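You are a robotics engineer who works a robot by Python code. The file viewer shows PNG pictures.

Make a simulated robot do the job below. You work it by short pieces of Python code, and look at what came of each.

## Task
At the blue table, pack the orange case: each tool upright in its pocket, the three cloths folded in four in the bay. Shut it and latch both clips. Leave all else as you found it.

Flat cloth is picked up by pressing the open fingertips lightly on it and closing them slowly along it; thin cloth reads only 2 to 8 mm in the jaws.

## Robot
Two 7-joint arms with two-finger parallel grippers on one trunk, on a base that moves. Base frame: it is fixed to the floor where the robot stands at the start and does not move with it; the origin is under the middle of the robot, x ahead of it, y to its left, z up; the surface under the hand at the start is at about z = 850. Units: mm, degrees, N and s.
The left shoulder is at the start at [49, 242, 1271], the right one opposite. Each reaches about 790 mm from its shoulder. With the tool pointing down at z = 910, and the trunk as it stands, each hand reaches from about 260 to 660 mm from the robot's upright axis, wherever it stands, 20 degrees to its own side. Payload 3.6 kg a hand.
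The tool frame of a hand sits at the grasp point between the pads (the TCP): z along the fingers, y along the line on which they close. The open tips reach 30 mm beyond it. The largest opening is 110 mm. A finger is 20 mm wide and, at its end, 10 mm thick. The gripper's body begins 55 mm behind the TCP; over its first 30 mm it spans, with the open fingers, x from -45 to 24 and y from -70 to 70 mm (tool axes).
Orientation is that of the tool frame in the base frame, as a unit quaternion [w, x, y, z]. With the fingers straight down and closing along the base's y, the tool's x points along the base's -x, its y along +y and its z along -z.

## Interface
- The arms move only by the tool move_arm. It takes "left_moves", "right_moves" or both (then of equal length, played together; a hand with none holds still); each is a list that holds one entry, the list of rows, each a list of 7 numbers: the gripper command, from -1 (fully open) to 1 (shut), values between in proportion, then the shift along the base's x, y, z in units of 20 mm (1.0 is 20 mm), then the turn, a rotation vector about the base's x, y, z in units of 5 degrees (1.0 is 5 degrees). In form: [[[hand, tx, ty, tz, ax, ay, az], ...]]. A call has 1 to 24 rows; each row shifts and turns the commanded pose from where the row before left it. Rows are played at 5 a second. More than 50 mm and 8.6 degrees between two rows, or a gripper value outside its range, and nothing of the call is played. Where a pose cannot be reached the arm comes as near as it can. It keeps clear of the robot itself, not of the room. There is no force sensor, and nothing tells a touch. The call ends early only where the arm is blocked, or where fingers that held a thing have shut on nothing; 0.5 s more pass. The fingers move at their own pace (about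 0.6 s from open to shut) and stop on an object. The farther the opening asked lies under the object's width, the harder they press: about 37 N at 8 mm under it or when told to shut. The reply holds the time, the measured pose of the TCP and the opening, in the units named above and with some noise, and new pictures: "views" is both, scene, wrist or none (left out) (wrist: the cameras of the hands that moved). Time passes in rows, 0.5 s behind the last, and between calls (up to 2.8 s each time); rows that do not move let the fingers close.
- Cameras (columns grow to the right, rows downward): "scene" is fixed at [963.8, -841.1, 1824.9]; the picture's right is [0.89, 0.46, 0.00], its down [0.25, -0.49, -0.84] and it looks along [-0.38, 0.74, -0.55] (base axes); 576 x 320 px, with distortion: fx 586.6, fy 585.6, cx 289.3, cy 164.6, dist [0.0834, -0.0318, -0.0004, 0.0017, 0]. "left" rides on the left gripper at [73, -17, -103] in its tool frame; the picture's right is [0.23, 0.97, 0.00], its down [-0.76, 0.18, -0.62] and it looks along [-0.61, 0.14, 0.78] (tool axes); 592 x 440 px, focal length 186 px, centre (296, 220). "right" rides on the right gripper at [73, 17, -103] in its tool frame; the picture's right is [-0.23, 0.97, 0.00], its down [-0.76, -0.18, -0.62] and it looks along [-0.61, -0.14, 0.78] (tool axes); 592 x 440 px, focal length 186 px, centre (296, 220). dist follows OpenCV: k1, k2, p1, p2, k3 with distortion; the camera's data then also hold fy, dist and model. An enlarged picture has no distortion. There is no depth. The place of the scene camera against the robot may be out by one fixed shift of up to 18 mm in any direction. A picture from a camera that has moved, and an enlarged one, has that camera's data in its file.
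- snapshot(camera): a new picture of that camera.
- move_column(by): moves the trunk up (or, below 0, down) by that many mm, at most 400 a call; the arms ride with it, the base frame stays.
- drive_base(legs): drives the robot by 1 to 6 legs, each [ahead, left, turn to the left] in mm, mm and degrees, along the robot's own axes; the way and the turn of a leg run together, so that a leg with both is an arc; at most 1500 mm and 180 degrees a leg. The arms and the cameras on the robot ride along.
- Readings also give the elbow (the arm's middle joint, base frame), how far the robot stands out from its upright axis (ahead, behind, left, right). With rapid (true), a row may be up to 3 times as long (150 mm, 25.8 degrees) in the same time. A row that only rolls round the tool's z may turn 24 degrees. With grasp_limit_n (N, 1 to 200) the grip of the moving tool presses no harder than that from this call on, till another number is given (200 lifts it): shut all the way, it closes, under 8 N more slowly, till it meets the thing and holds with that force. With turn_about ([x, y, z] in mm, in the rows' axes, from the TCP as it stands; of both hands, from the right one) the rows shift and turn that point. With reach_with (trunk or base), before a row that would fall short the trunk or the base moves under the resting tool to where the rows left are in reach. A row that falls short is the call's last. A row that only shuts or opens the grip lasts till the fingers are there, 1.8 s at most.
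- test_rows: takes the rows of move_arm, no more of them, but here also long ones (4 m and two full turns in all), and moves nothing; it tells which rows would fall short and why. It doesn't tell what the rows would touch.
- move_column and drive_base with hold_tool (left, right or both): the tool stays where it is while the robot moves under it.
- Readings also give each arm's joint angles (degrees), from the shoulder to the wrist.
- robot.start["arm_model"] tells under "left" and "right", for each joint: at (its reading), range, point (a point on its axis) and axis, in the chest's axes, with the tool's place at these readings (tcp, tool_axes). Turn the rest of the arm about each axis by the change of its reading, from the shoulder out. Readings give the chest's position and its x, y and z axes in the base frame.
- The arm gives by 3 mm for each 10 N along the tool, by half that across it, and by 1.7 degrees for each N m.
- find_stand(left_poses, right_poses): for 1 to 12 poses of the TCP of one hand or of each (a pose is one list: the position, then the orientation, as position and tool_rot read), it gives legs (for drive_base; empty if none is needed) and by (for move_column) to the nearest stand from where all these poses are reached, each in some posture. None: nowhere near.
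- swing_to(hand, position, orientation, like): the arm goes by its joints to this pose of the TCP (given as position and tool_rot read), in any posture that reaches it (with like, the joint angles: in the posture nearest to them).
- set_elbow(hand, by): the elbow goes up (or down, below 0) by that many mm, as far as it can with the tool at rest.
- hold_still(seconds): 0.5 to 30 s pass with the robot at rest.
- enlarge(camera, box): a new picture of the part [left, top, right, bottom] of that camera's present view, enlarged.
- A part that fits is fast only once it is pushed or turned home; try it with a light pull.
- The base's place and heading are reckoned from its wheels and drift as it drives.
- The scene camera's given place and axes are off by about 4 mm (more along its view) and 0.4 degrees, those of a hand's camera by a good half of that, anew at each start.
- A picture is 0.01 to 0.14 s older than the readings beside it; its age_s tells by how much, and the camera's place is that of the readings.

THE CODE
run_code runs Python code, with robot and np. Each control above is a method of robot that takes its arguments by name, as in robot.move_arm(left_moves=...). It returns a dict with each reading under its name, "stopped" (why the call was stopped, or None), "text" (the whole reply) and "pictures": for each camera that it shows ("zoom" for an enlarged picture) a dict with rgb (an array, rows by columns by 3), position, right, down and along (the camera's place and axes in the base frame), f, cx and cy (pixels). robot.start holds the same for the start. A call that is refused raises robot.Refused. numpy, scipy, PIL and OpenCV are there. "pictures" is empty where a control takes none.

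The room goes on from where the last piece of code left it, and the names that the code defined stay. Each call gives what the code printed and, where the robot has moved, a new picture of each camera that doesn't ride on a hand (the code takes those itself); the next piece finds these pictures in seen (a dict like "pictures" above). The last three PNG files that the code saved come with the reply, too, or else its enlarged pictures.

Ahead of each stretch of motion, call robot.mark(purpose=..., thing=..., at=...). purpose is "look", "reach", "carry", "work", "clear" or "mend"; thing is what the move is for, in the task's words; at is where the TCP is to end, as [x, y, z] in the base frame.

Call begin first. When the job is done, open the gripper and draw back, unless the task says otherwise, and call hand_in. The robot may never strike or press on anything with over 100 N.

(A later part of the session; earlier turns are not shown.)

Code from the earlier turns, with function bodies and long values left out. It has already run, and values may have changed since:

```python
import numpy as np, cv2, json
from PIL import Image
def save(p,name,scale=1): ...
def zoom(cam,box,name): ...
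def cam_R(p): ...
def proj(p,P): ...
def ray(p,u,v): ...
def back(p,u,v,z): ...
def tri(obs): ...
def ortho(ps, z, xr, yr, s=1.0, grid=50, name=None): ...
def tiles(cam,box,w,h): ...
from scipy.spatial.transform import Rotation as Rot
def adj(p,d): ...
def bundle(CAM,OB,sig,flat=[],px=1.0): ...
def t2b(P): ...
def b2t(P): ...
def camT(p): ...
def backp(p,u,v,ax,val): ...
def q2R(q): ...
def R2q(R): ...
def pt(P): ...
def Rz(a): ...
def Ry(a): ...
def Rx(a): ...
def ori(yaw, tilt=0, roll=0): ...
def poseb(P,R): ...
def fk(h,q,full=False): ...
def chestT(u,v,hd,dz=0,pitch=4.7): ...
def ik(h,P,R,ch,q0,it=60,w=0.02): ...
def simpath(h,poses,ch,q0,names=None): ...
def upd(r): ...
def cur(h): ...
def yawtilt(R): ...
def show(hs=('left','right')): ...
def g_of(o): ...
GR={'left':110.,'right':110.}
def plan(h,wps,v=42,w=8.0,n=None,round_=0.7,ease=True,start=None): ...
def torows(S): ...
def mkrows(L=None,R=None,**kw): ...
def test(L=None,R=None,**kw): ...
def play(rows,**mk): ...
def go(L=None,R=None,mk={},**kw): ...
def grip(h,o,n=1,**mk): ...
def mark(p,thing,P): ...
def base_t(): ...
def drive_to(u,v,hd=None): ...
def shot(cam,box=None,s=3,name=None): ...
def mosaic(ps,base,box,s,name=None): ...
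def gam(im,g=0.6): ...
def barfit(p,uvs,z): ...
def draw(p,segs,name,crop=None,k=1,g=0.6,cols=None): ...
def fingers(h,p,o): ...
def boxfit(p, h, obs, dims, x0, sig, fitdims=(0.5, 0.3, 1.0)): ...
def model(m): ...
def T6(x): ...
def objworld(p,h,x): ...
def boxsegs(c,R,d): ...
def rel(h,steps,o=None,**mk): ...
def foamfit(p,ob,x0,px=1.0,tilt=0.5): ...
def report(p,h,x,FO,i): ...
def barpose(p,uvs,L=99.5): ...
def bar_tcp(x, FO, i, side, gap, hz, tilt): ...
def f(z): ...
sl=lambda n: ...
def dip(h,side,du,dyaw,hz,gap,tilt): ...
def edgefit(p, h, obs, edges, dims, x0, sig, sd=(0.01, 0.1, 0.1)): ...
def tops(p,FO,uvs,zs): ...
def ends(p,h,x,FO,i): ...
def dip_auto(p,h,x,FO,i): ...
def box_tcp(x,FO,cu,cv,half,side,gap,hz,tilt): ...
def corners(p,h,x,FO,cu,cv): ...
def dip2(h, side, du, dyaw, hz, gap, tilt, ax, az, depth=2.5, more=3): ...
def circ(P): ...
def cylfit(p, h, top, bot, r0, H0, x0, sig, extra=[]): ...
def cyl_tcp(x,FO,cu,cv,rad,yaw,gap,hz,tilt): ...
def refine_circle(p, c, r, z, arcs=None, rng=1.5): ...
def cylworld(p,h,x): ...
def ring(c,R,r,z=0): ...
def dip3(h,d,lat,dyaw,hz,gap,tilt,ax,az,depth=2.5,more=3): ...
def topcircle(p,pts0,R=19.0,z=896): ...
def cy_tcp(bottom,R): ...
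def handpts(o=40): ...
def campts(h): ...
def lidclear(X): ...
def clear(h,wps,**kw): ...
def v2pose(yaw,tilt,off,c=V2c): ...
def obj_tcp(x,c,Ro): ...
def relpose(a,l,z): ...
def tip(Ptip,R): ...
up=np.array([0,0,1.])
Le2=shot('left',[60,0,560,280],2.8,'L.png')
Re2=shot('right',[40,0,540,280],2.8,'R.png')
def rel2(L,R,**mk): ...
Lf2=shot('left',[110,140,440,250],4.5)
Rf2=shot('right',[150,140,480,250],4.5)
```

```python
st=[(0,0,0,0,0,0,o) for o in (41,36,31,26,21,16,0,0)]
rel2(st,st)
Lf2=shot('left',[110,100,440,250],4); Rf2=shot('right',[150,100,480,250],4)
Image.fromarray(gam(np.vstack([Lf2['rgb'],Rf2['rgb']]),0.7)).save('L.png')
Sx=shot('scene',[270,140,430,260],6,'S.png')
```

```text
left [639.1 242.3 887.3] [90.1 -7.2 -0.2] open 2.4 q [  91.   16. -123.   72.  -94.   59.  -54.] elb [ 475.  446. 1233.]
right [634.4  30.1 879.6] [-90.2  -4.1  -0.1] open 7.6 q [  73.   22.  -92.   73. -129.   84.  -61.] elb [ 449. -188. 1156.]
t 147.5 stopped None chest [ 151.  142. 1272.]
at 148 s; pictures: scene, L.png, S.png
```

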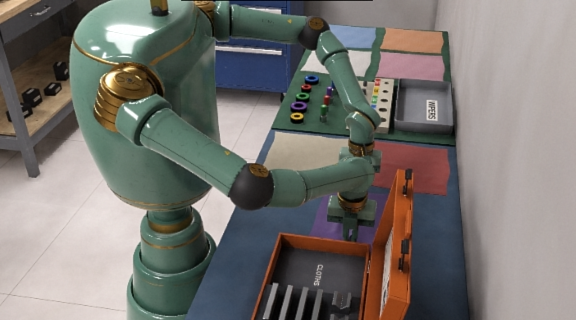

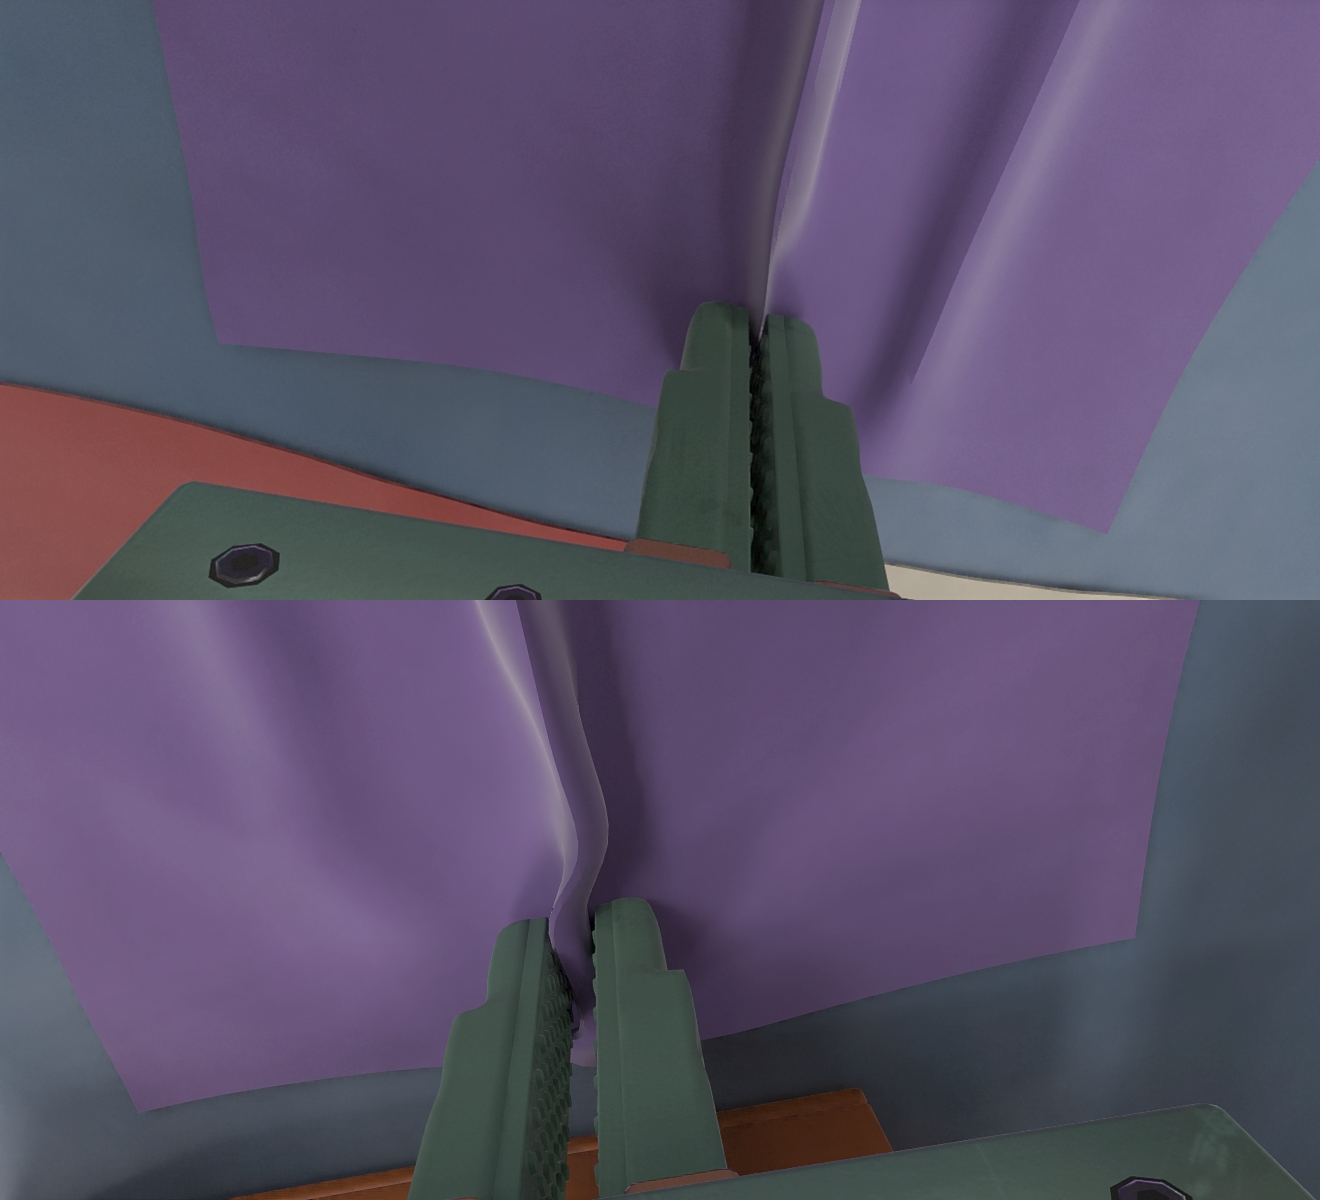

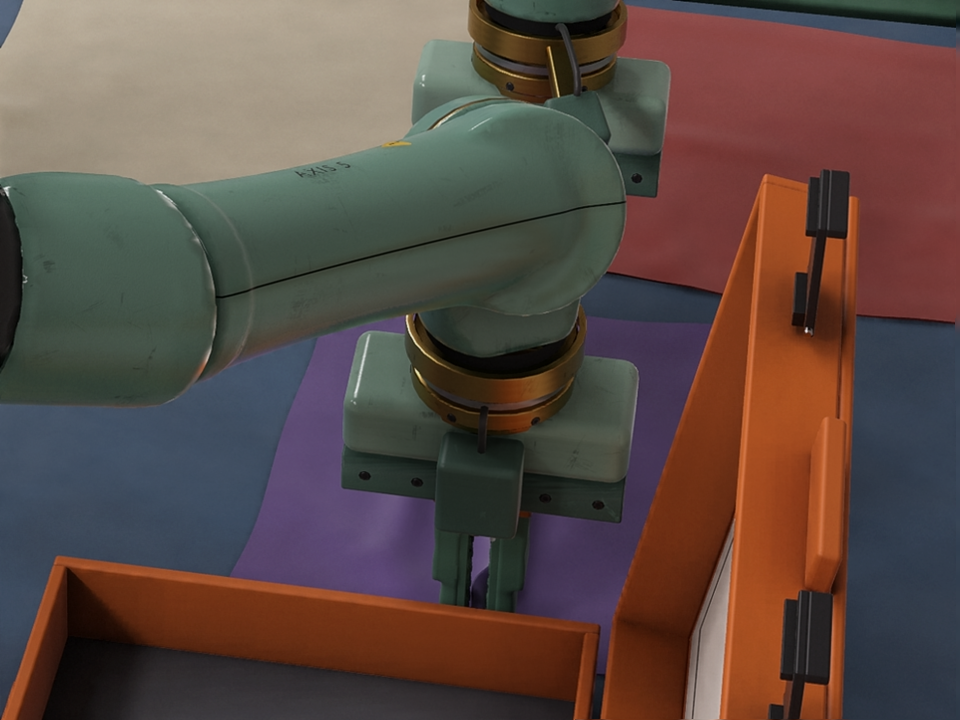

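```python
print([back(Lf2,*uv,853).round(1) for uv in [(218,343),(1108,535)]],[back(Rf2,*uv,853).round(1) for uv in [(1136,337),(140,513)]])
PL,RLc=cur('left');PR,RRc=cur('right')
mark('work','purple cloth: first fold',PR+up*150)
go([(PL+up*25,None,0,12),(PL+up*148,None,0,20)],[(PR+up*25,None,0,12),(PR+up*150,None,0,20)])
Lf2=shot('left',[110,0,440,250],3); Rf2=shot('right',[150,0,480,250],3)
Image.fromarray(gam(np.hstack([Lf2['rgb'],Rf2['rgb']]),0.7)).save('L.png')
Sx=shot('scene',[270,120,430,260],6,'S.png')
```

```text
[array([743.8, 259.6, 853. ]), array([542. , 265.3, 853. ])] [array([740.1,  14.1, 853. ]), array([526.6,  18.5, 853. ])]
left [ 639.7  242.6 1032.8] [89.9 -7.  -0.1] open 2.4 q [ 108.   21. -120.   84.  -90.   72.  -56.] elb [ 466.  473. 1325.]
right [ 634.6   29.7 1027.8] [-90.3  -4.1  -0.2] open 7.6 q [  88.   27.  -90.   86. -124.  100.  -62.] elb [ 461. -214. 1237.]
t 150.2 stopped None chest [ 152.  141. 1272.]
at 151 s; pictures: scene, L.png, S.png
```

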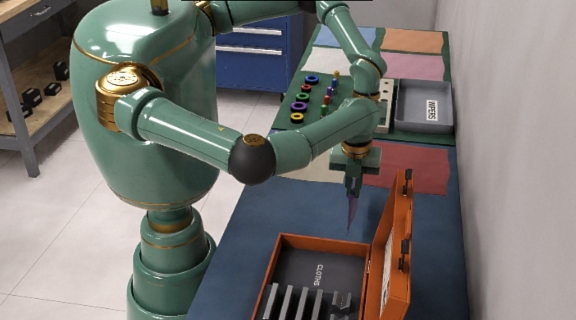

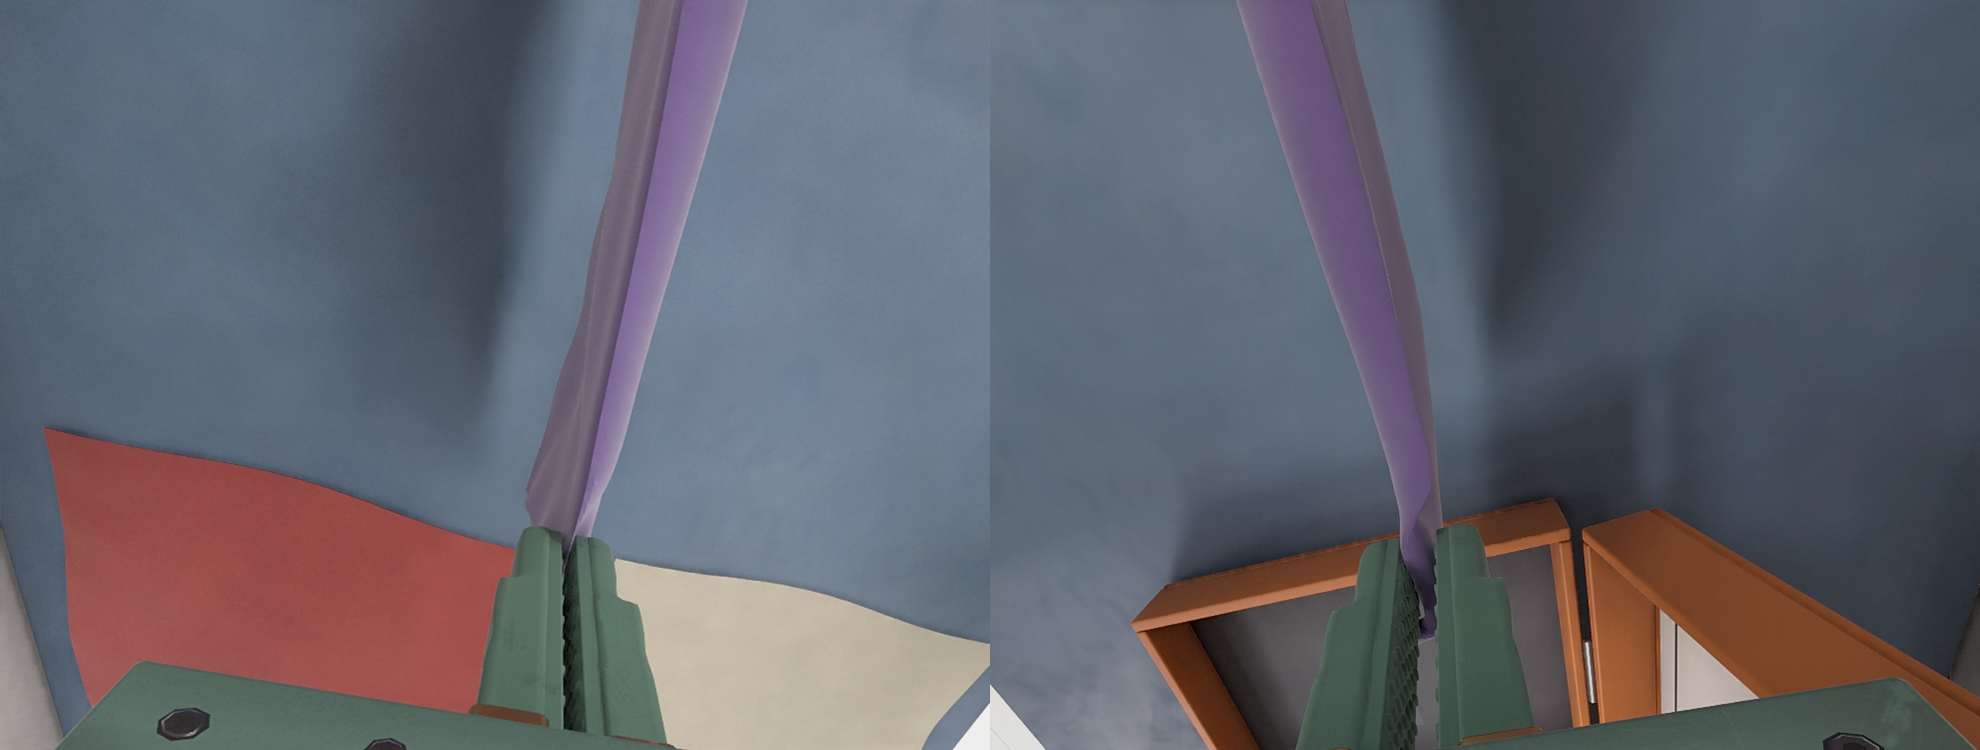

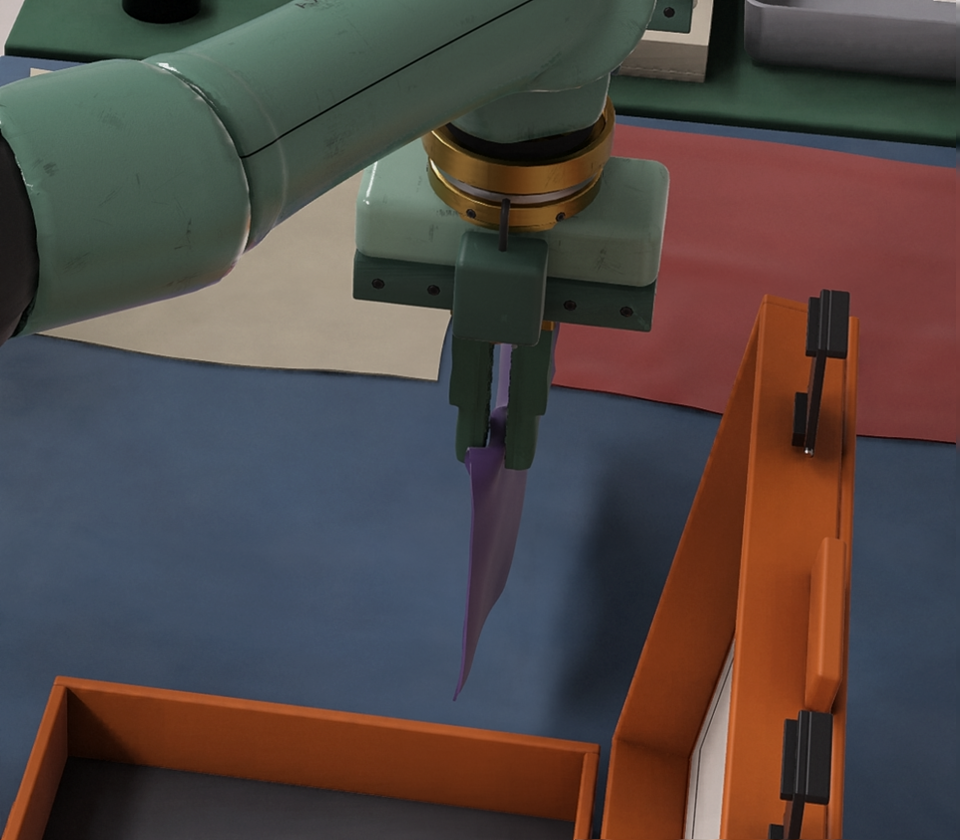

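```python
ZT={'left':856.0,'right':849.0}
def laypath(h,d,prof,R0=None,T0=None,zt=None,o=0):
    # prof: (advance along d, tip height, roll, speed)
    P,R=cur(h); R=R if R0 is None else R0; T=P+R[:,2]*30 if T0 is None else np.array(T0,float)
    d=np.array([d[0],d[1],0.]); k=np.cross(up,d); zt=ZT[h] if zt is None else zt; w=[]
    for a,hh,ro,sp in prof:
        Rk=Rot.from_rotvec(k*np.radians(ro)).as_matrix()@R; Tk=T+d*a; Tk[2]=zt+hh
        w.append((Tk-Rk[:,2]*30,Rk,o,sp))
    return w
prof=[(4,118,3,14),(18,100,8,14),(50,70,18,16),(92,38,30,16),(124,18,38,14),(134,12,40,10)]
wL=laypath('left',(-1,0),prof); wR=laypath('right',(-1,0),prof)
print([w_[0].round() for w_ in wL],yawtilt(wL[-1][1]))
r=test(wL,wR)
```

```text
[array([ 634.,  243., 1004.]), array([618., 243., 985.]), array([580., 243., 954.]), array([533., 243., 920.]), array([497., 243., 897.]), array([487., 243., 891.])] [ 85.4  -5.2 -40.3]
17 rows: left hand would fall short: row 12, 13, 14, 15, 16 (row 12: joint 3, 5 at its end (1 is at the shoulder); short by 9.0 mm and 2.0 degrees; another posture of the arm reaches the last pose; with reach_with the robot looks for a place from which the rows are in reach)
right hand would fall short: row 12, 13, 14, 15, 16 (row 12: joint 3, 5 at its end (1 is at the shoulder); short by 7.0 mm and 2.0 degrees; another posture of the arm reaches the last pose; with reach_with the robot looks for a place from which the rows are in reach)
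at 151 s; pictures: scene
```

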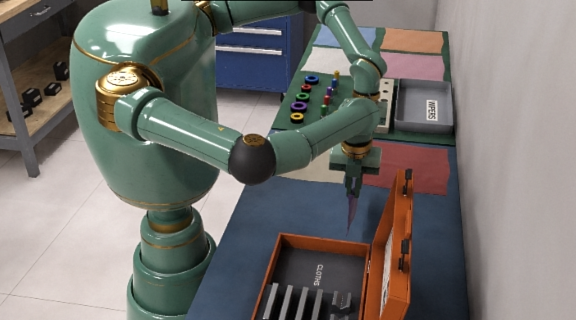

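```python
def laypair(du,dv,rollmax,d=(-1,0)):
    s=rollmax/40; out=[]
    for h in ('left','right'):
        P,R=cur(h); T=P+R[:,2]*30+np.array([du,dv,0])
        pf=[(0,132,0,14)]+[(a,hh,ro*s,sp) for a,hh,ro,sp in prof]
        out.append(laypath(h,d,pf,T0=T))
    return out
for du,rm in ((40,32),(70,32),(70,38),(95,38)):
    wL,wR=laypair(du,14,rm); print(du,rm); r=test(wL,wR); clear('right',wR)
```

```text
40 32
19 rows: left hand would fall short: row 17, 18 (row 17: joint 3, 5 at its end (1 is at the shoulder); short by 14.0 mm and 2.0 degrees; another posture of the arm reaches the last pose; with reach_with the robot looks for a place from which the rows are in reach)
right hand would fall short: row 17, 18 (row 17: joint 3, 5 at its end (1 is at the shoulder); short by 8.0 mm and 1.0 degrees; another posture of the arm reaches the last pose; with reach_with the robot looks for a place from which the rows are in reach)
lid [32, 29, 24, 22, 23, 25, 27, 30, 35, 44, 55, 68, 79, 88, 98, 108, 119, 129, 135, 138] 
wall min 183.0 z min 845.0
70 32
21 rows: left hand would fall short: row 20 (row 20: joint 5 at its end (1 is at the shoulder); short by 10.0 mm and 2.0 degrees; another posture of the arm reaches the last pose; with reach_with the robot looks for a place from which the rows are in reach)
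right hand would fall short: row 21 (row 21: joint 3, 5 at its end (1 is at the shoulder); short by 5.0 mm and 1.0 degrees; another posture of the arm reaches the last pose; with reach_with the robot looks for a place from which the rows are in reach)
lid [32, 29, 22, 19, 19, 13, 4, 5, 8, 17, 26, 29, 33, 43, 54, 65, 73, 82, 92, 102, 108, 110] 
wall min 153.0 z min 845.0
70 38
21 rows: left hand would fall short: row 18, 19, 20 (row 18: joint 5 at its end (1 is at the shoulder); short by 13.0 mm and 2.0 degrees; another posture of the arm reaches the last pose; with reach_with the robot looks for a place from which the rows are in reach)
right hand would fall short: row 18, 19, 20 (row 18: joint 3, 5 at its end (1 is at the shoulder); short by 6.0 mm and 1.0 degrees; another posture of the arm reaches the last pose; with reach_with the robot looks for a place from which the rows are in reach)
lid [32, 29, 22, 18, 19, 13, 4, 5, 10, 19, 27, 30, 36, 47, 59, 66, 74, 83, 93, 103, 109, 111] 
wall min 153.0 z min 843.0
95 38
23 rows: left hand would fall short: row 20, 21, 22 (row 20: joint 5 at its end (1 is at the shoulder); short by 6.0 mm and 1.0 degrees; another posture of the arm reaches the last pose; with reach_with the robot looks for a place from which the rows are in reach)
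right hand would fall short: row 21, 22 (row 21: joint 3, 5 at its end (1 is at the shoulder); short by 11.0 mm and 2.0 degrees; another posture of the arm reaches the last pose; with reach_with the robot looks for a place from which the rows are in reach)
lid [32, 29, 22, 17, 17, 13, 1, -1, 1, 1, 1, 5, 10, 22, 28, 32, 41, 52, 57, 64, 73, 82, 88, 90] 
wall min 128.0 z min 843.0
at 151 s; pictures: scene
```

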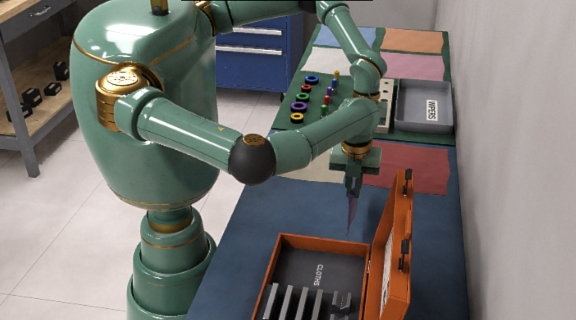

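```python
def laypair(u_start,dv,rollmax,d=(1,0)):
    s=rollmax/40; out=[]
    for h in ('left','right'):
        P,R=cur(h); T=P+R[:,2]*30; um=(cur('left')[0][0]+cur('right')[0][0])/2; T=T+np.array([u_start-um,dv,0])
        pf=[(0,134,0,30)]+[(a,hh,ro*s,sp) for a,hh,ro,sp in prof]
        out.append(laypath(h,d,pf,T0=T))
    return out
for us,rm in ((425,32),(425,38),(450,35)):
    wL,wR=laypair(us,8,rm); print(us,rm); r=test(wL,wR); clear('right',wR)
```

```text
425 32
23 rows: every row is in reach
lid [32, 39, 59, 87, 116, 145, 173, 202, 224, 227, 217, 203, 188, 170, 152, 134, 114, 93, 73, 55, 39, 23, 13, 9] 
wall min 196.0 z min 845.0
425 38
23 rows: every row is in reach
lid [32, 39, 60, 88, 117, 146, 175, 204, 225, 226, 215, 200, 184, 165, 146, 124, 101, 78, 58, 41, 22, 5, 2, 2] 
wall min 180.0 z min 843.0
450 35
23 rows: every row is in reach
lid [32, 38, 58, 85, 112, 140, 167, 193, 203, 197, 185, 171, 154, 136, 119, 100, 78, 58, 41, 23, 5, 2, 0, -3] 
wall min 163.0 z min 844.0
at 151 s; pictures: scene
```

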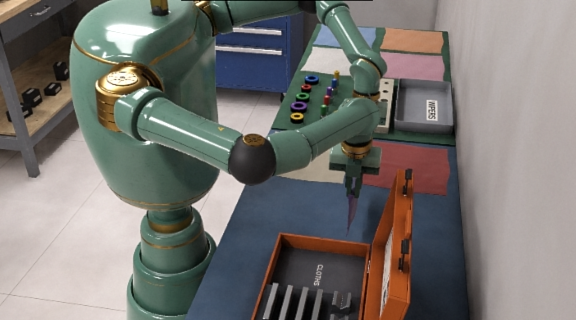

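```python
wL,wR=laypair(400,14,33); r=test(wL,wR); clear('right',wR)
assert 'every row' in r['text']
mark('work','purple cloth: lay the first fold down',wR[-1][0])
go(wL[:1],wR[:1])
Sx=shot('scene',[220,120,400,280],6,'S1.png')
go(wL[1:],wR[1:])
Sx=shot('scene',[220,120,400,280],6,'S.png')
Lf2=shot('left',[130,0,592,300],2.1); Rf2=shot('right',[0,0,462,300],2.1)
Image.fromarray(gam(np.hstack([Lf2['rgb'],Rf2['rgb']]),0.7)).save('L.png')
```

```text
24 rows: every row is in reach
lid [32, 39, 59, 87, 116, 144, 173, 202, 230, 250, 251, 240, 227, 212, 194, 175, 157, 136, 115, 94, 76, 60, 45, 35, 32] 
wall min 217.0 z min 845.0
left [ 401.7  256.6 1019.1] [90.  -7.3 -0. ] open 2.4 q [ 116.   32. -126.  141. -116.   63.   -1.] elb [ 435.  530. 1352.]
right [ 397.3   44.1 1012.9] [-89.8  -3.9  -0.1] open 7.6 q [  81.   35.  -92.  138. -140.  107.  -21.] elb [ 436. -256. 1201.]
t 153.3 stopped None chest [ 153.  142. 1268.]
left [553.1 257.4 894. ] [93.5 -5.6 32.9] open 2.4 q [  88.   14. -125.   65.  -75.   89.  -79.] elb [ 476.  438. 1216.]
right [547.8  44.1 886.4] [-92.7  -3.  -33.3] open 6.8 q [  74.   16.  -98.   63. -109.  108.  -78.] elb [ 458. -157. 1154.]
t 157.3 stopped None chest [ 153.  142. 1268.]
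at 157 s; pictures: scene, S1.png, S.png, L.png
```

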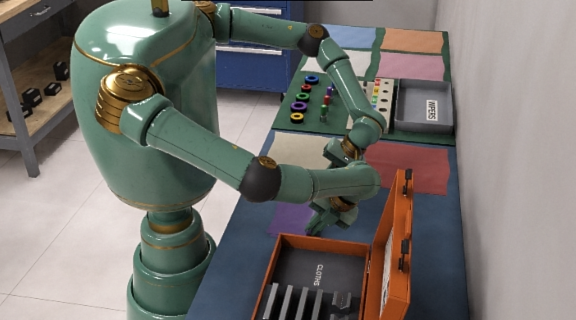

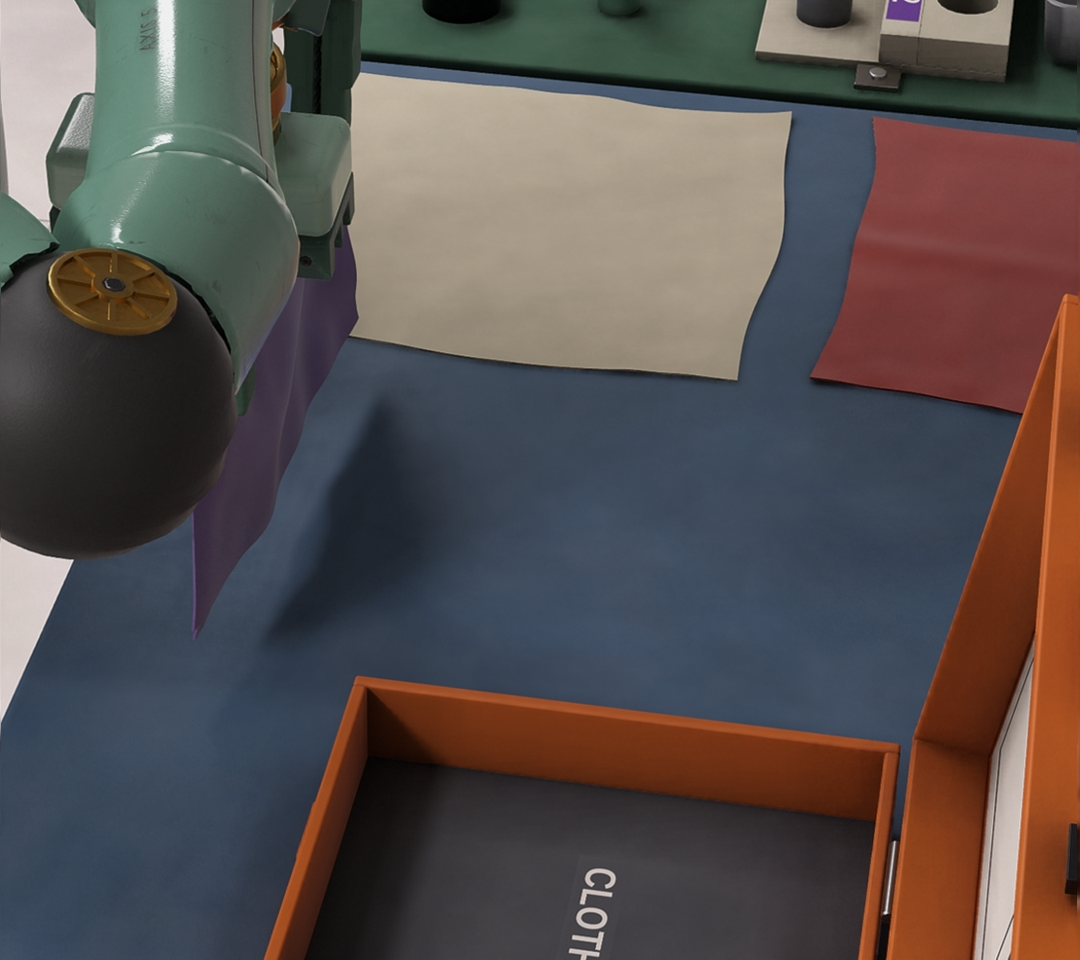

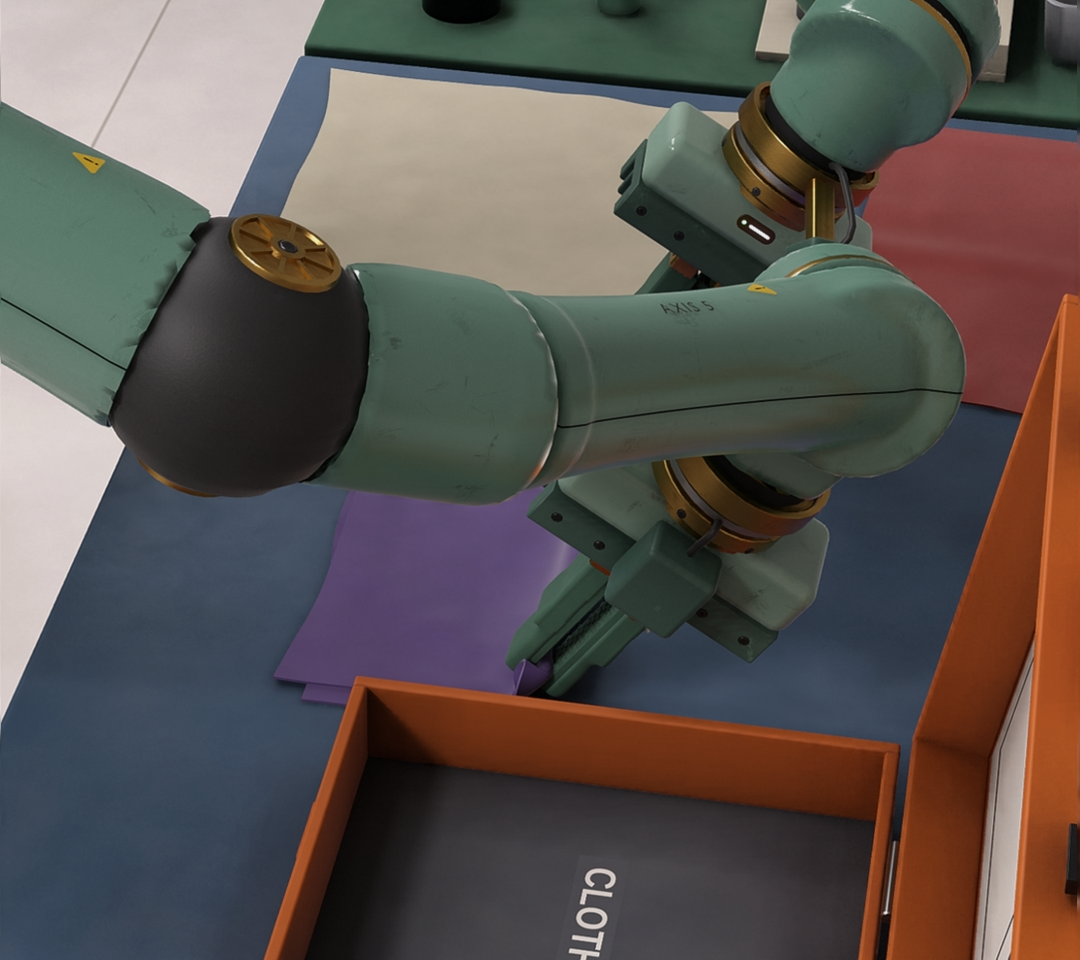

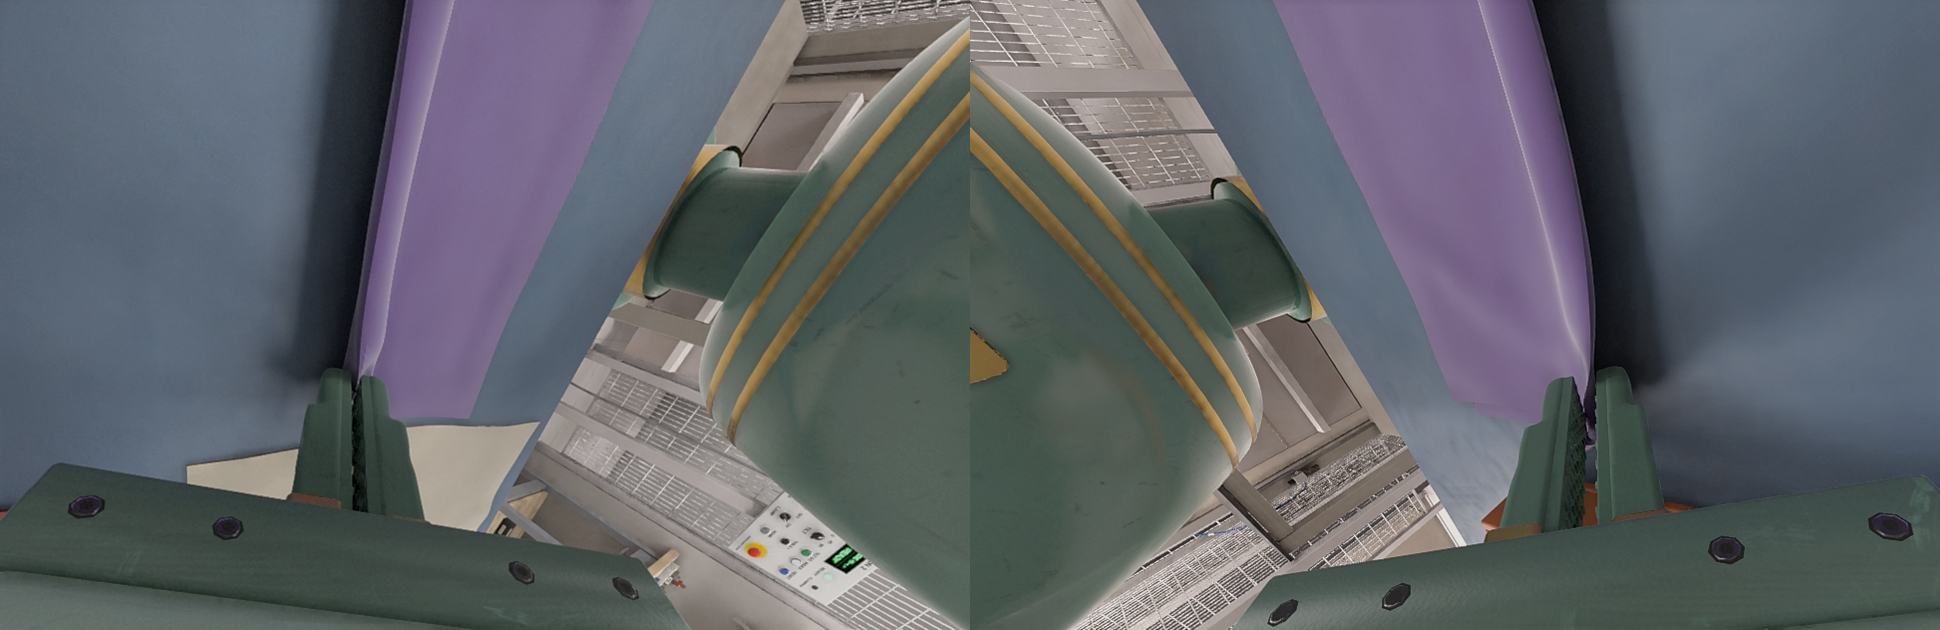

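```python
def release_rows(h,o=24):
    P,R=cur(h); z=R[:,2]
    return [tuple(np.r_[up*2-z*1,0,0,0,o*0.7]),tuple(np.r_[up*2-z*2,0,0,0,o]),tuple(np.r_[-z*4,0,0,0,o]),tuple(np.r_[-z*9+up*1,0,0,0,o]),tuple(np.r_[-z*12+up*2,0,0,0,o])]
PL,RLc=cur('left');PR,RRc=cur('right')
mark('clear','purple cloth',(480,145,990))
rel2(release_rows('left'),release_rows('right'))
PL,RLc=cur('left');PR,RRc=cur('right')
wL=[(PL+np.array([-10,15,50]),ori(90,-6,15),30),((455,380,1050),ori(90,-7),46)]
wR=[(PR+np.array([-15,5,50]),ori(-80,-3,-15),30),((482,146,1000),ori(0),50)]
r=test(wL,wR); clear('right',wR)
assert 'every row' in r['text']
mark('reach','purple cloth (second fold)',(482,146,880))
go(wL,wR)
Sx=shot('scene',[240,140,380,260],6,'S.png')
Rg2=shot('right',[60,0,560,280],2.8,'R.png')
```

```text
left [567.5 260.5 922.8] [93.4 -5.7 33. ] open 24.0 q [  92.   14. -125.   64.  -75.   93.  -82.] elb [ 478.  438. 1234.]
right [562.8  41.9 915.8] [-92.7  -3.  -33.3] open 24.0 q [  78.   16.  -98.   62. -108.  111.  -80.] elb [ 466. -157. 1172.]
t 159.5 stopped None chest [ 153.  142. 1268.]
15 rows: every row is in reach
lid [22, 29, 49, 77, 97, 116, 136, 148, 161, 175, 191, 199, 209, 220, 230, 233] 
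wall min 204.0 z min 874.0
left [ 455.4  380.4 1050.9] [90.  -7.1  0.1] open 46.4 q [ 118.   63. -124.  134. -111.   79.  -45.] elb [ 327.  650. 1321.]
right [482.1 145.5 999.5] [ 0.1 -0.4 -0.1] open 50.0 q [  93.   12. -103.  107. -123.   93. -112.] elb [ 482. -137. 1254.]
t 163.0 stopped None chest [ 152.  142. 1273.]
at 163 s; pictures: scene, S.png, R.png
```

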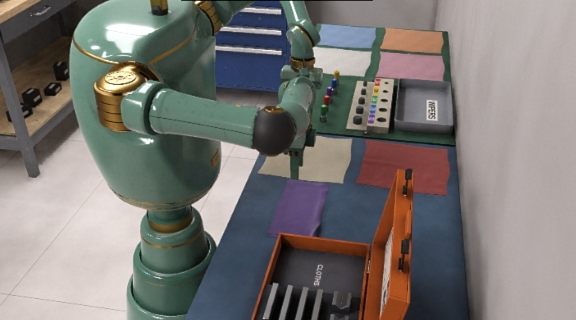

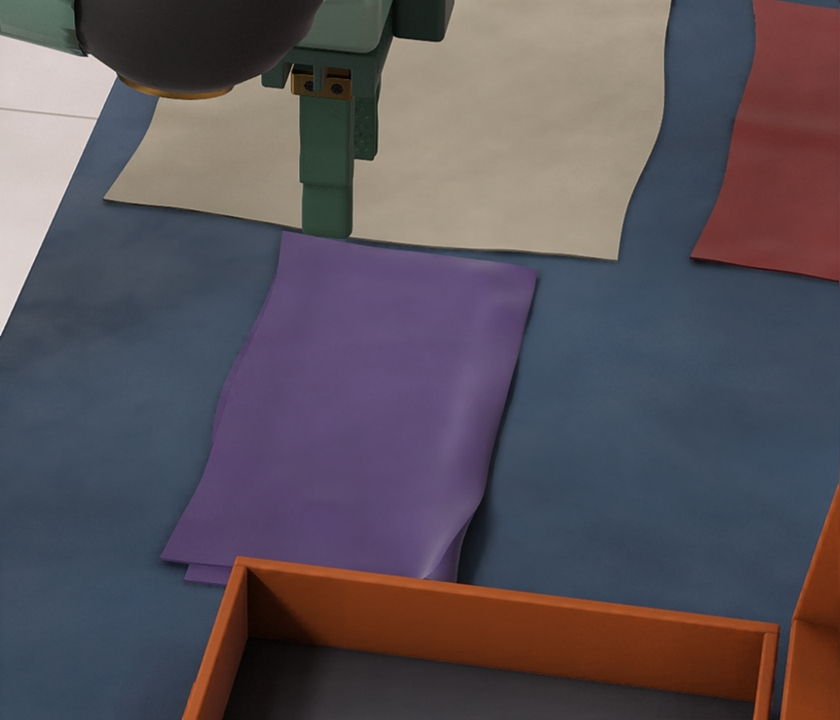

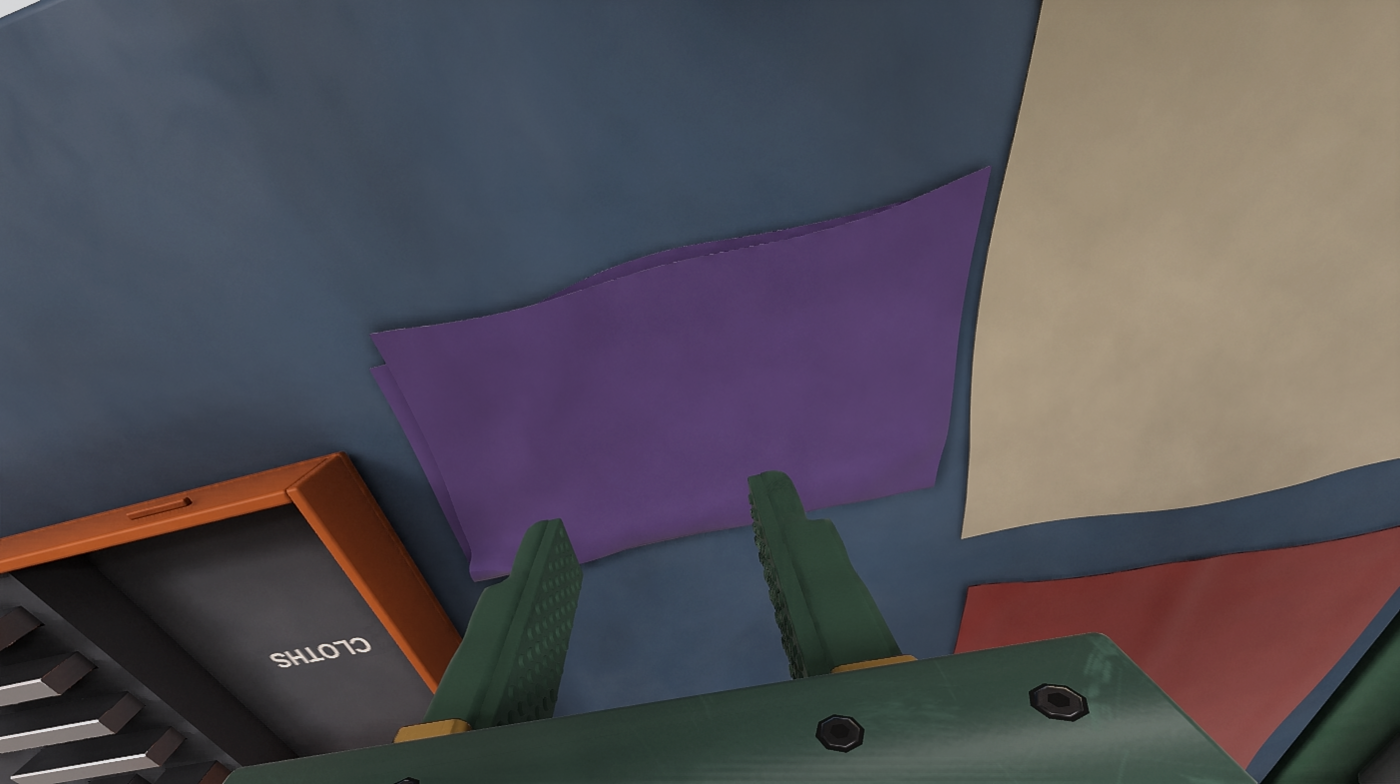

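```python
_=ortho(Rg2,853,(380,620),(-20,320),4,grid=20,name='O1.png')
print([back(Rg2,*uv,853).round(1) for uv in [(371,333),(370,369),(991,165),(936,486),(474,581),(680,250),(700,533)]])
```

```text
[array([423.6,  30.5, 853. ]), array([436.3,  22. , 853. ]), array([425.9, 281.1, 853. ]), array([551.5, 273. , 853. ]), array([552.6,  16.5, 853. ]), array([425.1, 165.7, 853. ]), array([551.1, 150.5, 853. ])]
at 163 s; pictures: O1.png
```

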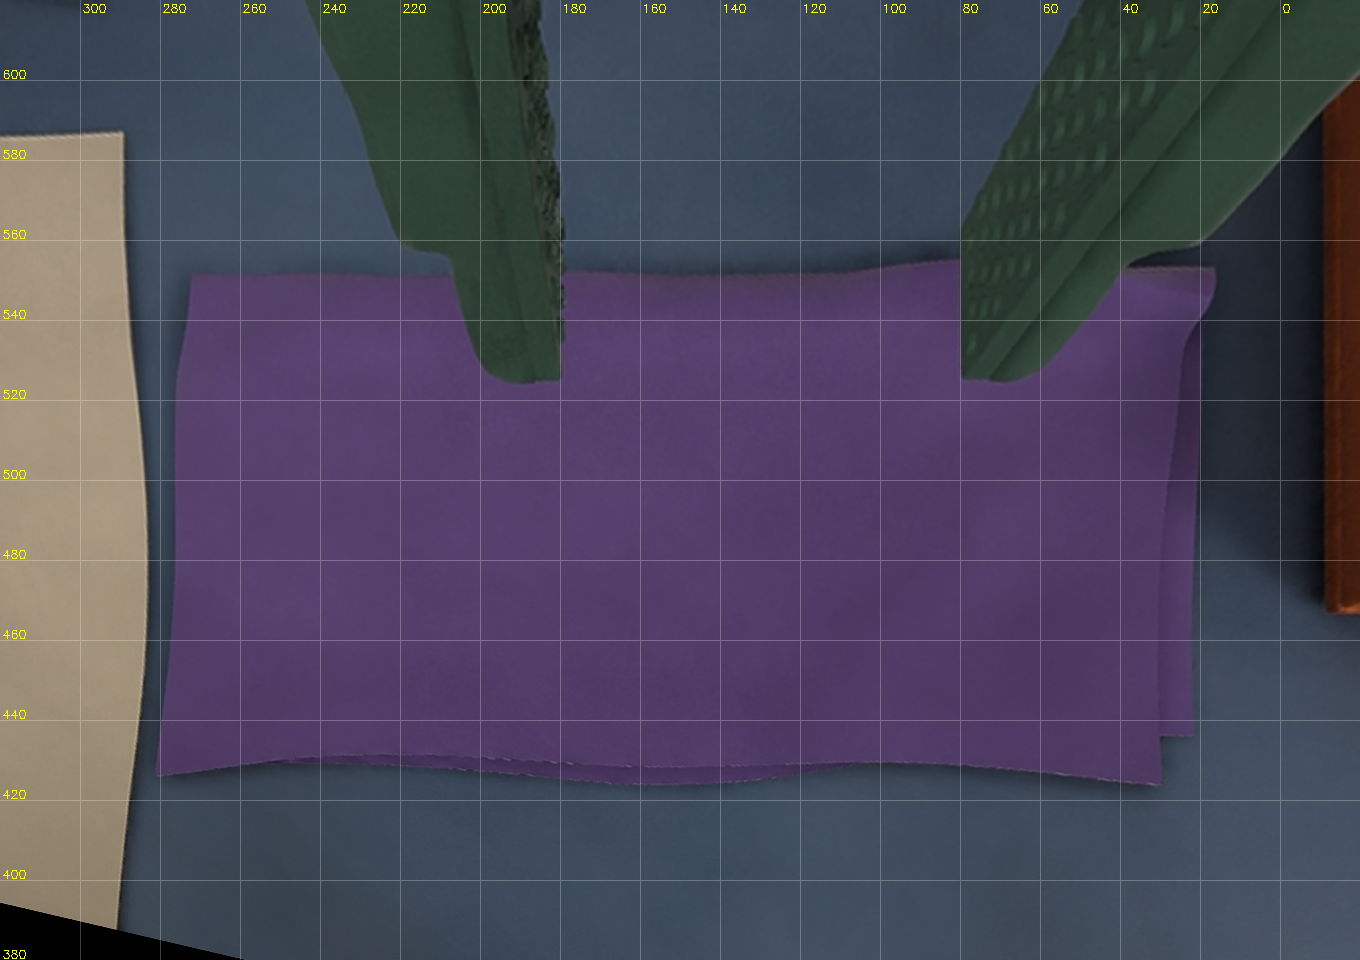

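```python
P=np.array([484,148.5,877.5])
go(R=[(P+up*30,ori(0),50,30),(P+up*6,None,50,14),(P,None,50,5)])
```

```text
right [484.3 149.6 879.8] [ 0.1 -0.   0. ] open 50.0 q [  80.    8. -110.   96. -132.   82. -111.] elb [ 470. -119. 1179.]
t 164.7 stopped None chest [ 152.  142. 1272.]
at 165 s; pictures: scene
```

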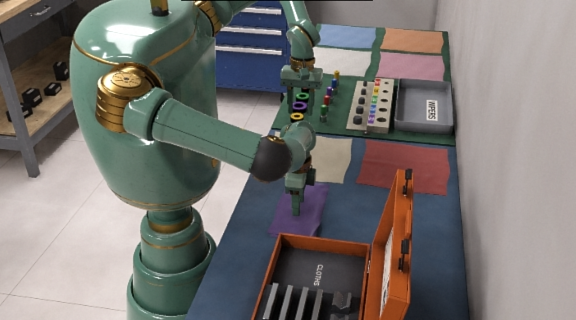

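```python
mark('work','purple cloth: pinch for the second fold',P)
st=[(0,0,0,0,0,0,o) for o in (45,40,35,30,25,20,15,0,0)]
rel2(None,st)
Rh2=shot('right',[60,40,560,280],2.8,'R.png')
Sx=shot('scene',[250,160,350,250],6,'S.png')
```

```text
right [484.2 149.5 879.5] [-0.2  0.2 -0.1] open 3.6 q [  80.    8. -111.   96. -132.   82. -110.] elb [ 471. -118. 1179.]
t 172.9 stopped None chest [ 152.  142. 1272.]
at 173 s; pictures: scene, R.png, S.png
```

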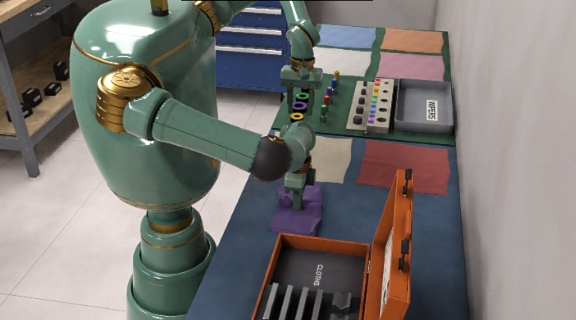

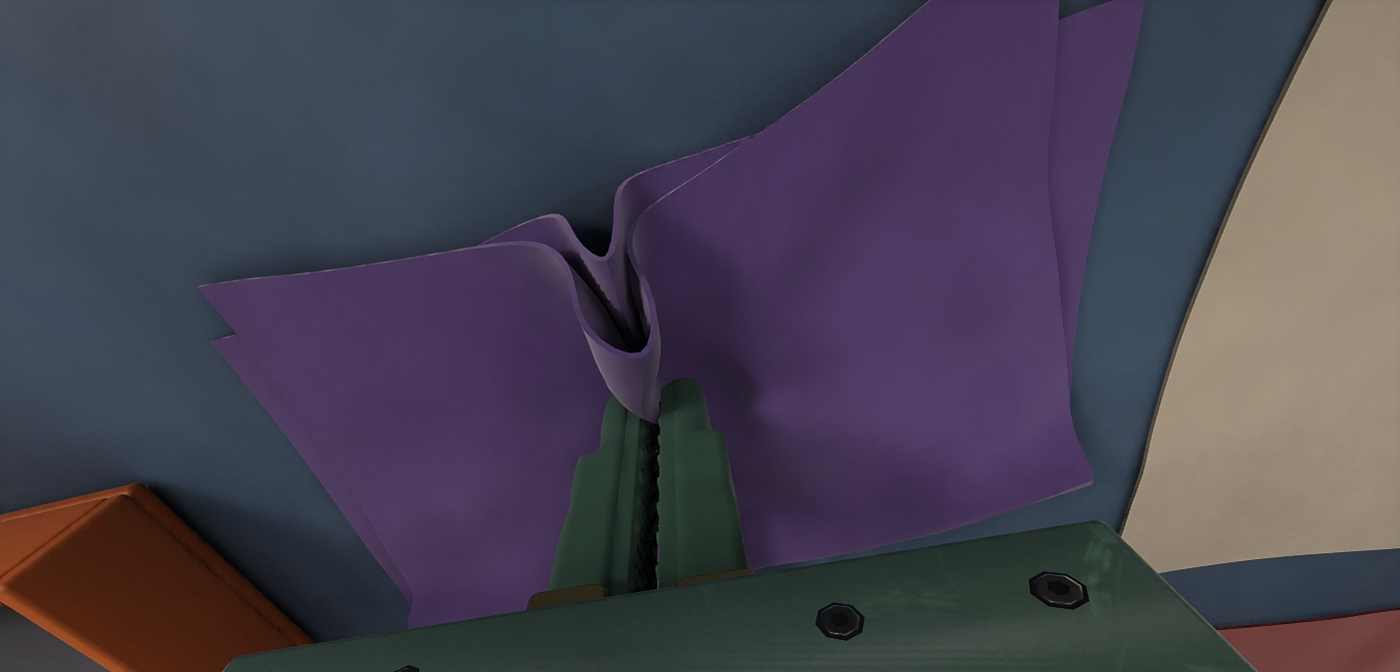

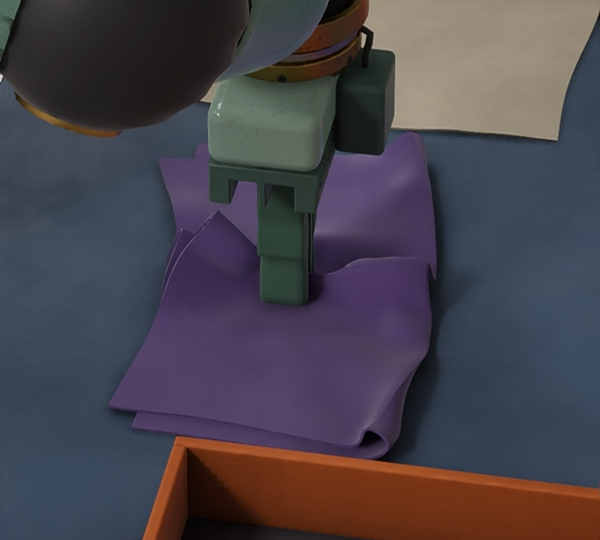

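```python
PR,RRc=cur('right')
mark('work','purple cloth: second fold',PR+up*160)
go(R=[(PR+up*50,None,0,12)])
Rh2=shot('right',[60,40,560,280],2.8,'R.png')
Sx=shot('scene',[250,160,350,250],6,'S.png')
```

```text
right [484.3 148.9 927.7] [-0.2  0.1 -0.1] open 3.6 q [  84.   10. -107.  101. -130.   88. -111.] elb [ 478. -127. 1206.]
t 174.7 stopped None chest [ 152.  142. 1271.]
at 175 s; pictures: scene, R.png, S.png
```

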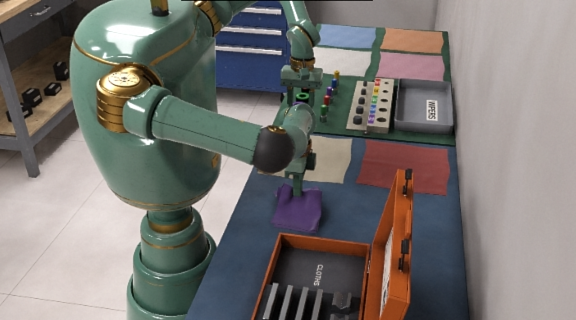

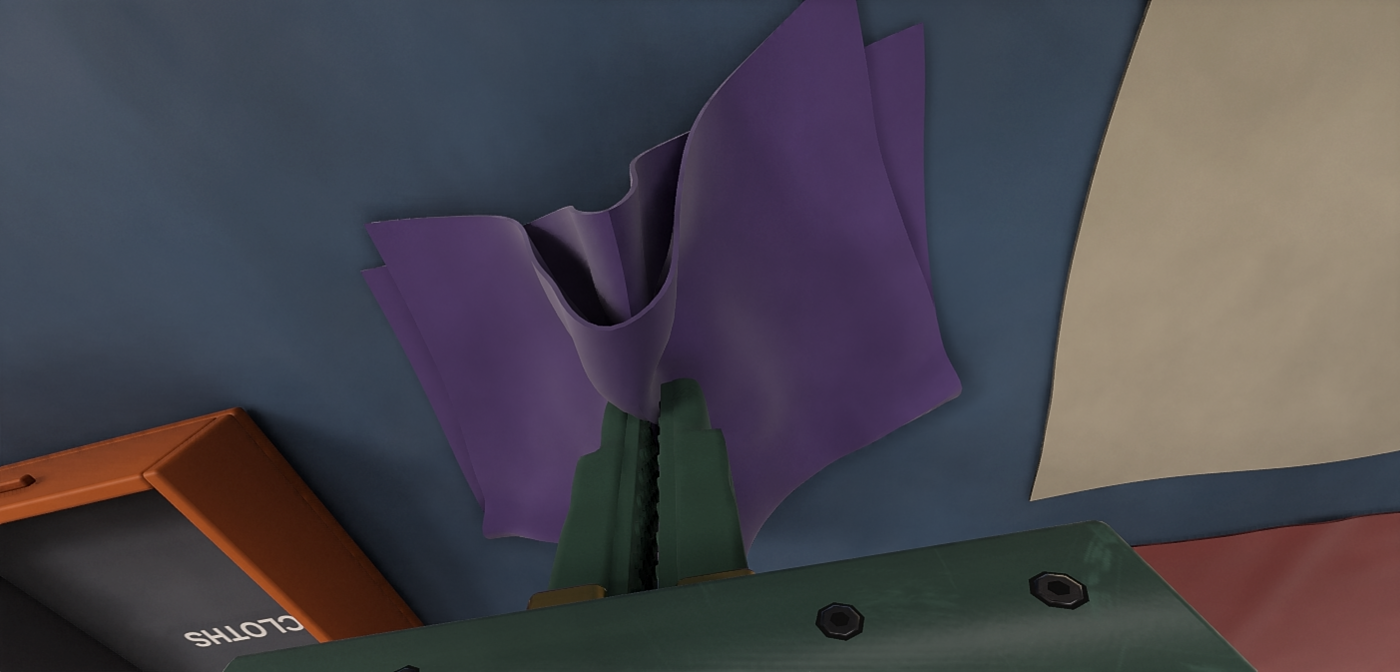

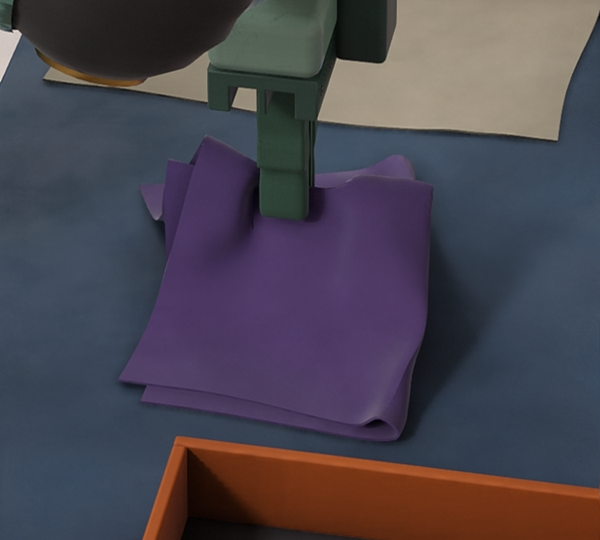

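```python
go(R=[(PR+up*150,None,0,14)])
Rh2=shot('right',[60,40,560,280],2.8,'R.png')
Sx=shot('scene',[250,130,350,250],6,'S.png')
Lx=shot('left',[0,0,592,300],2.3,'L.png')
```

```text
right [ 484.7  149.5 1029.3] [ 0.1  0.2 -0. ] open 3.6 q [  96.   12. -101.  107. -121.   95. -113.] elb [ 483. -135. 1273.]
t 177.0 stopped None chest [ 152.  142. 1271.]
at 179 s; pictures: scene, R.png, S.png, L.png
```

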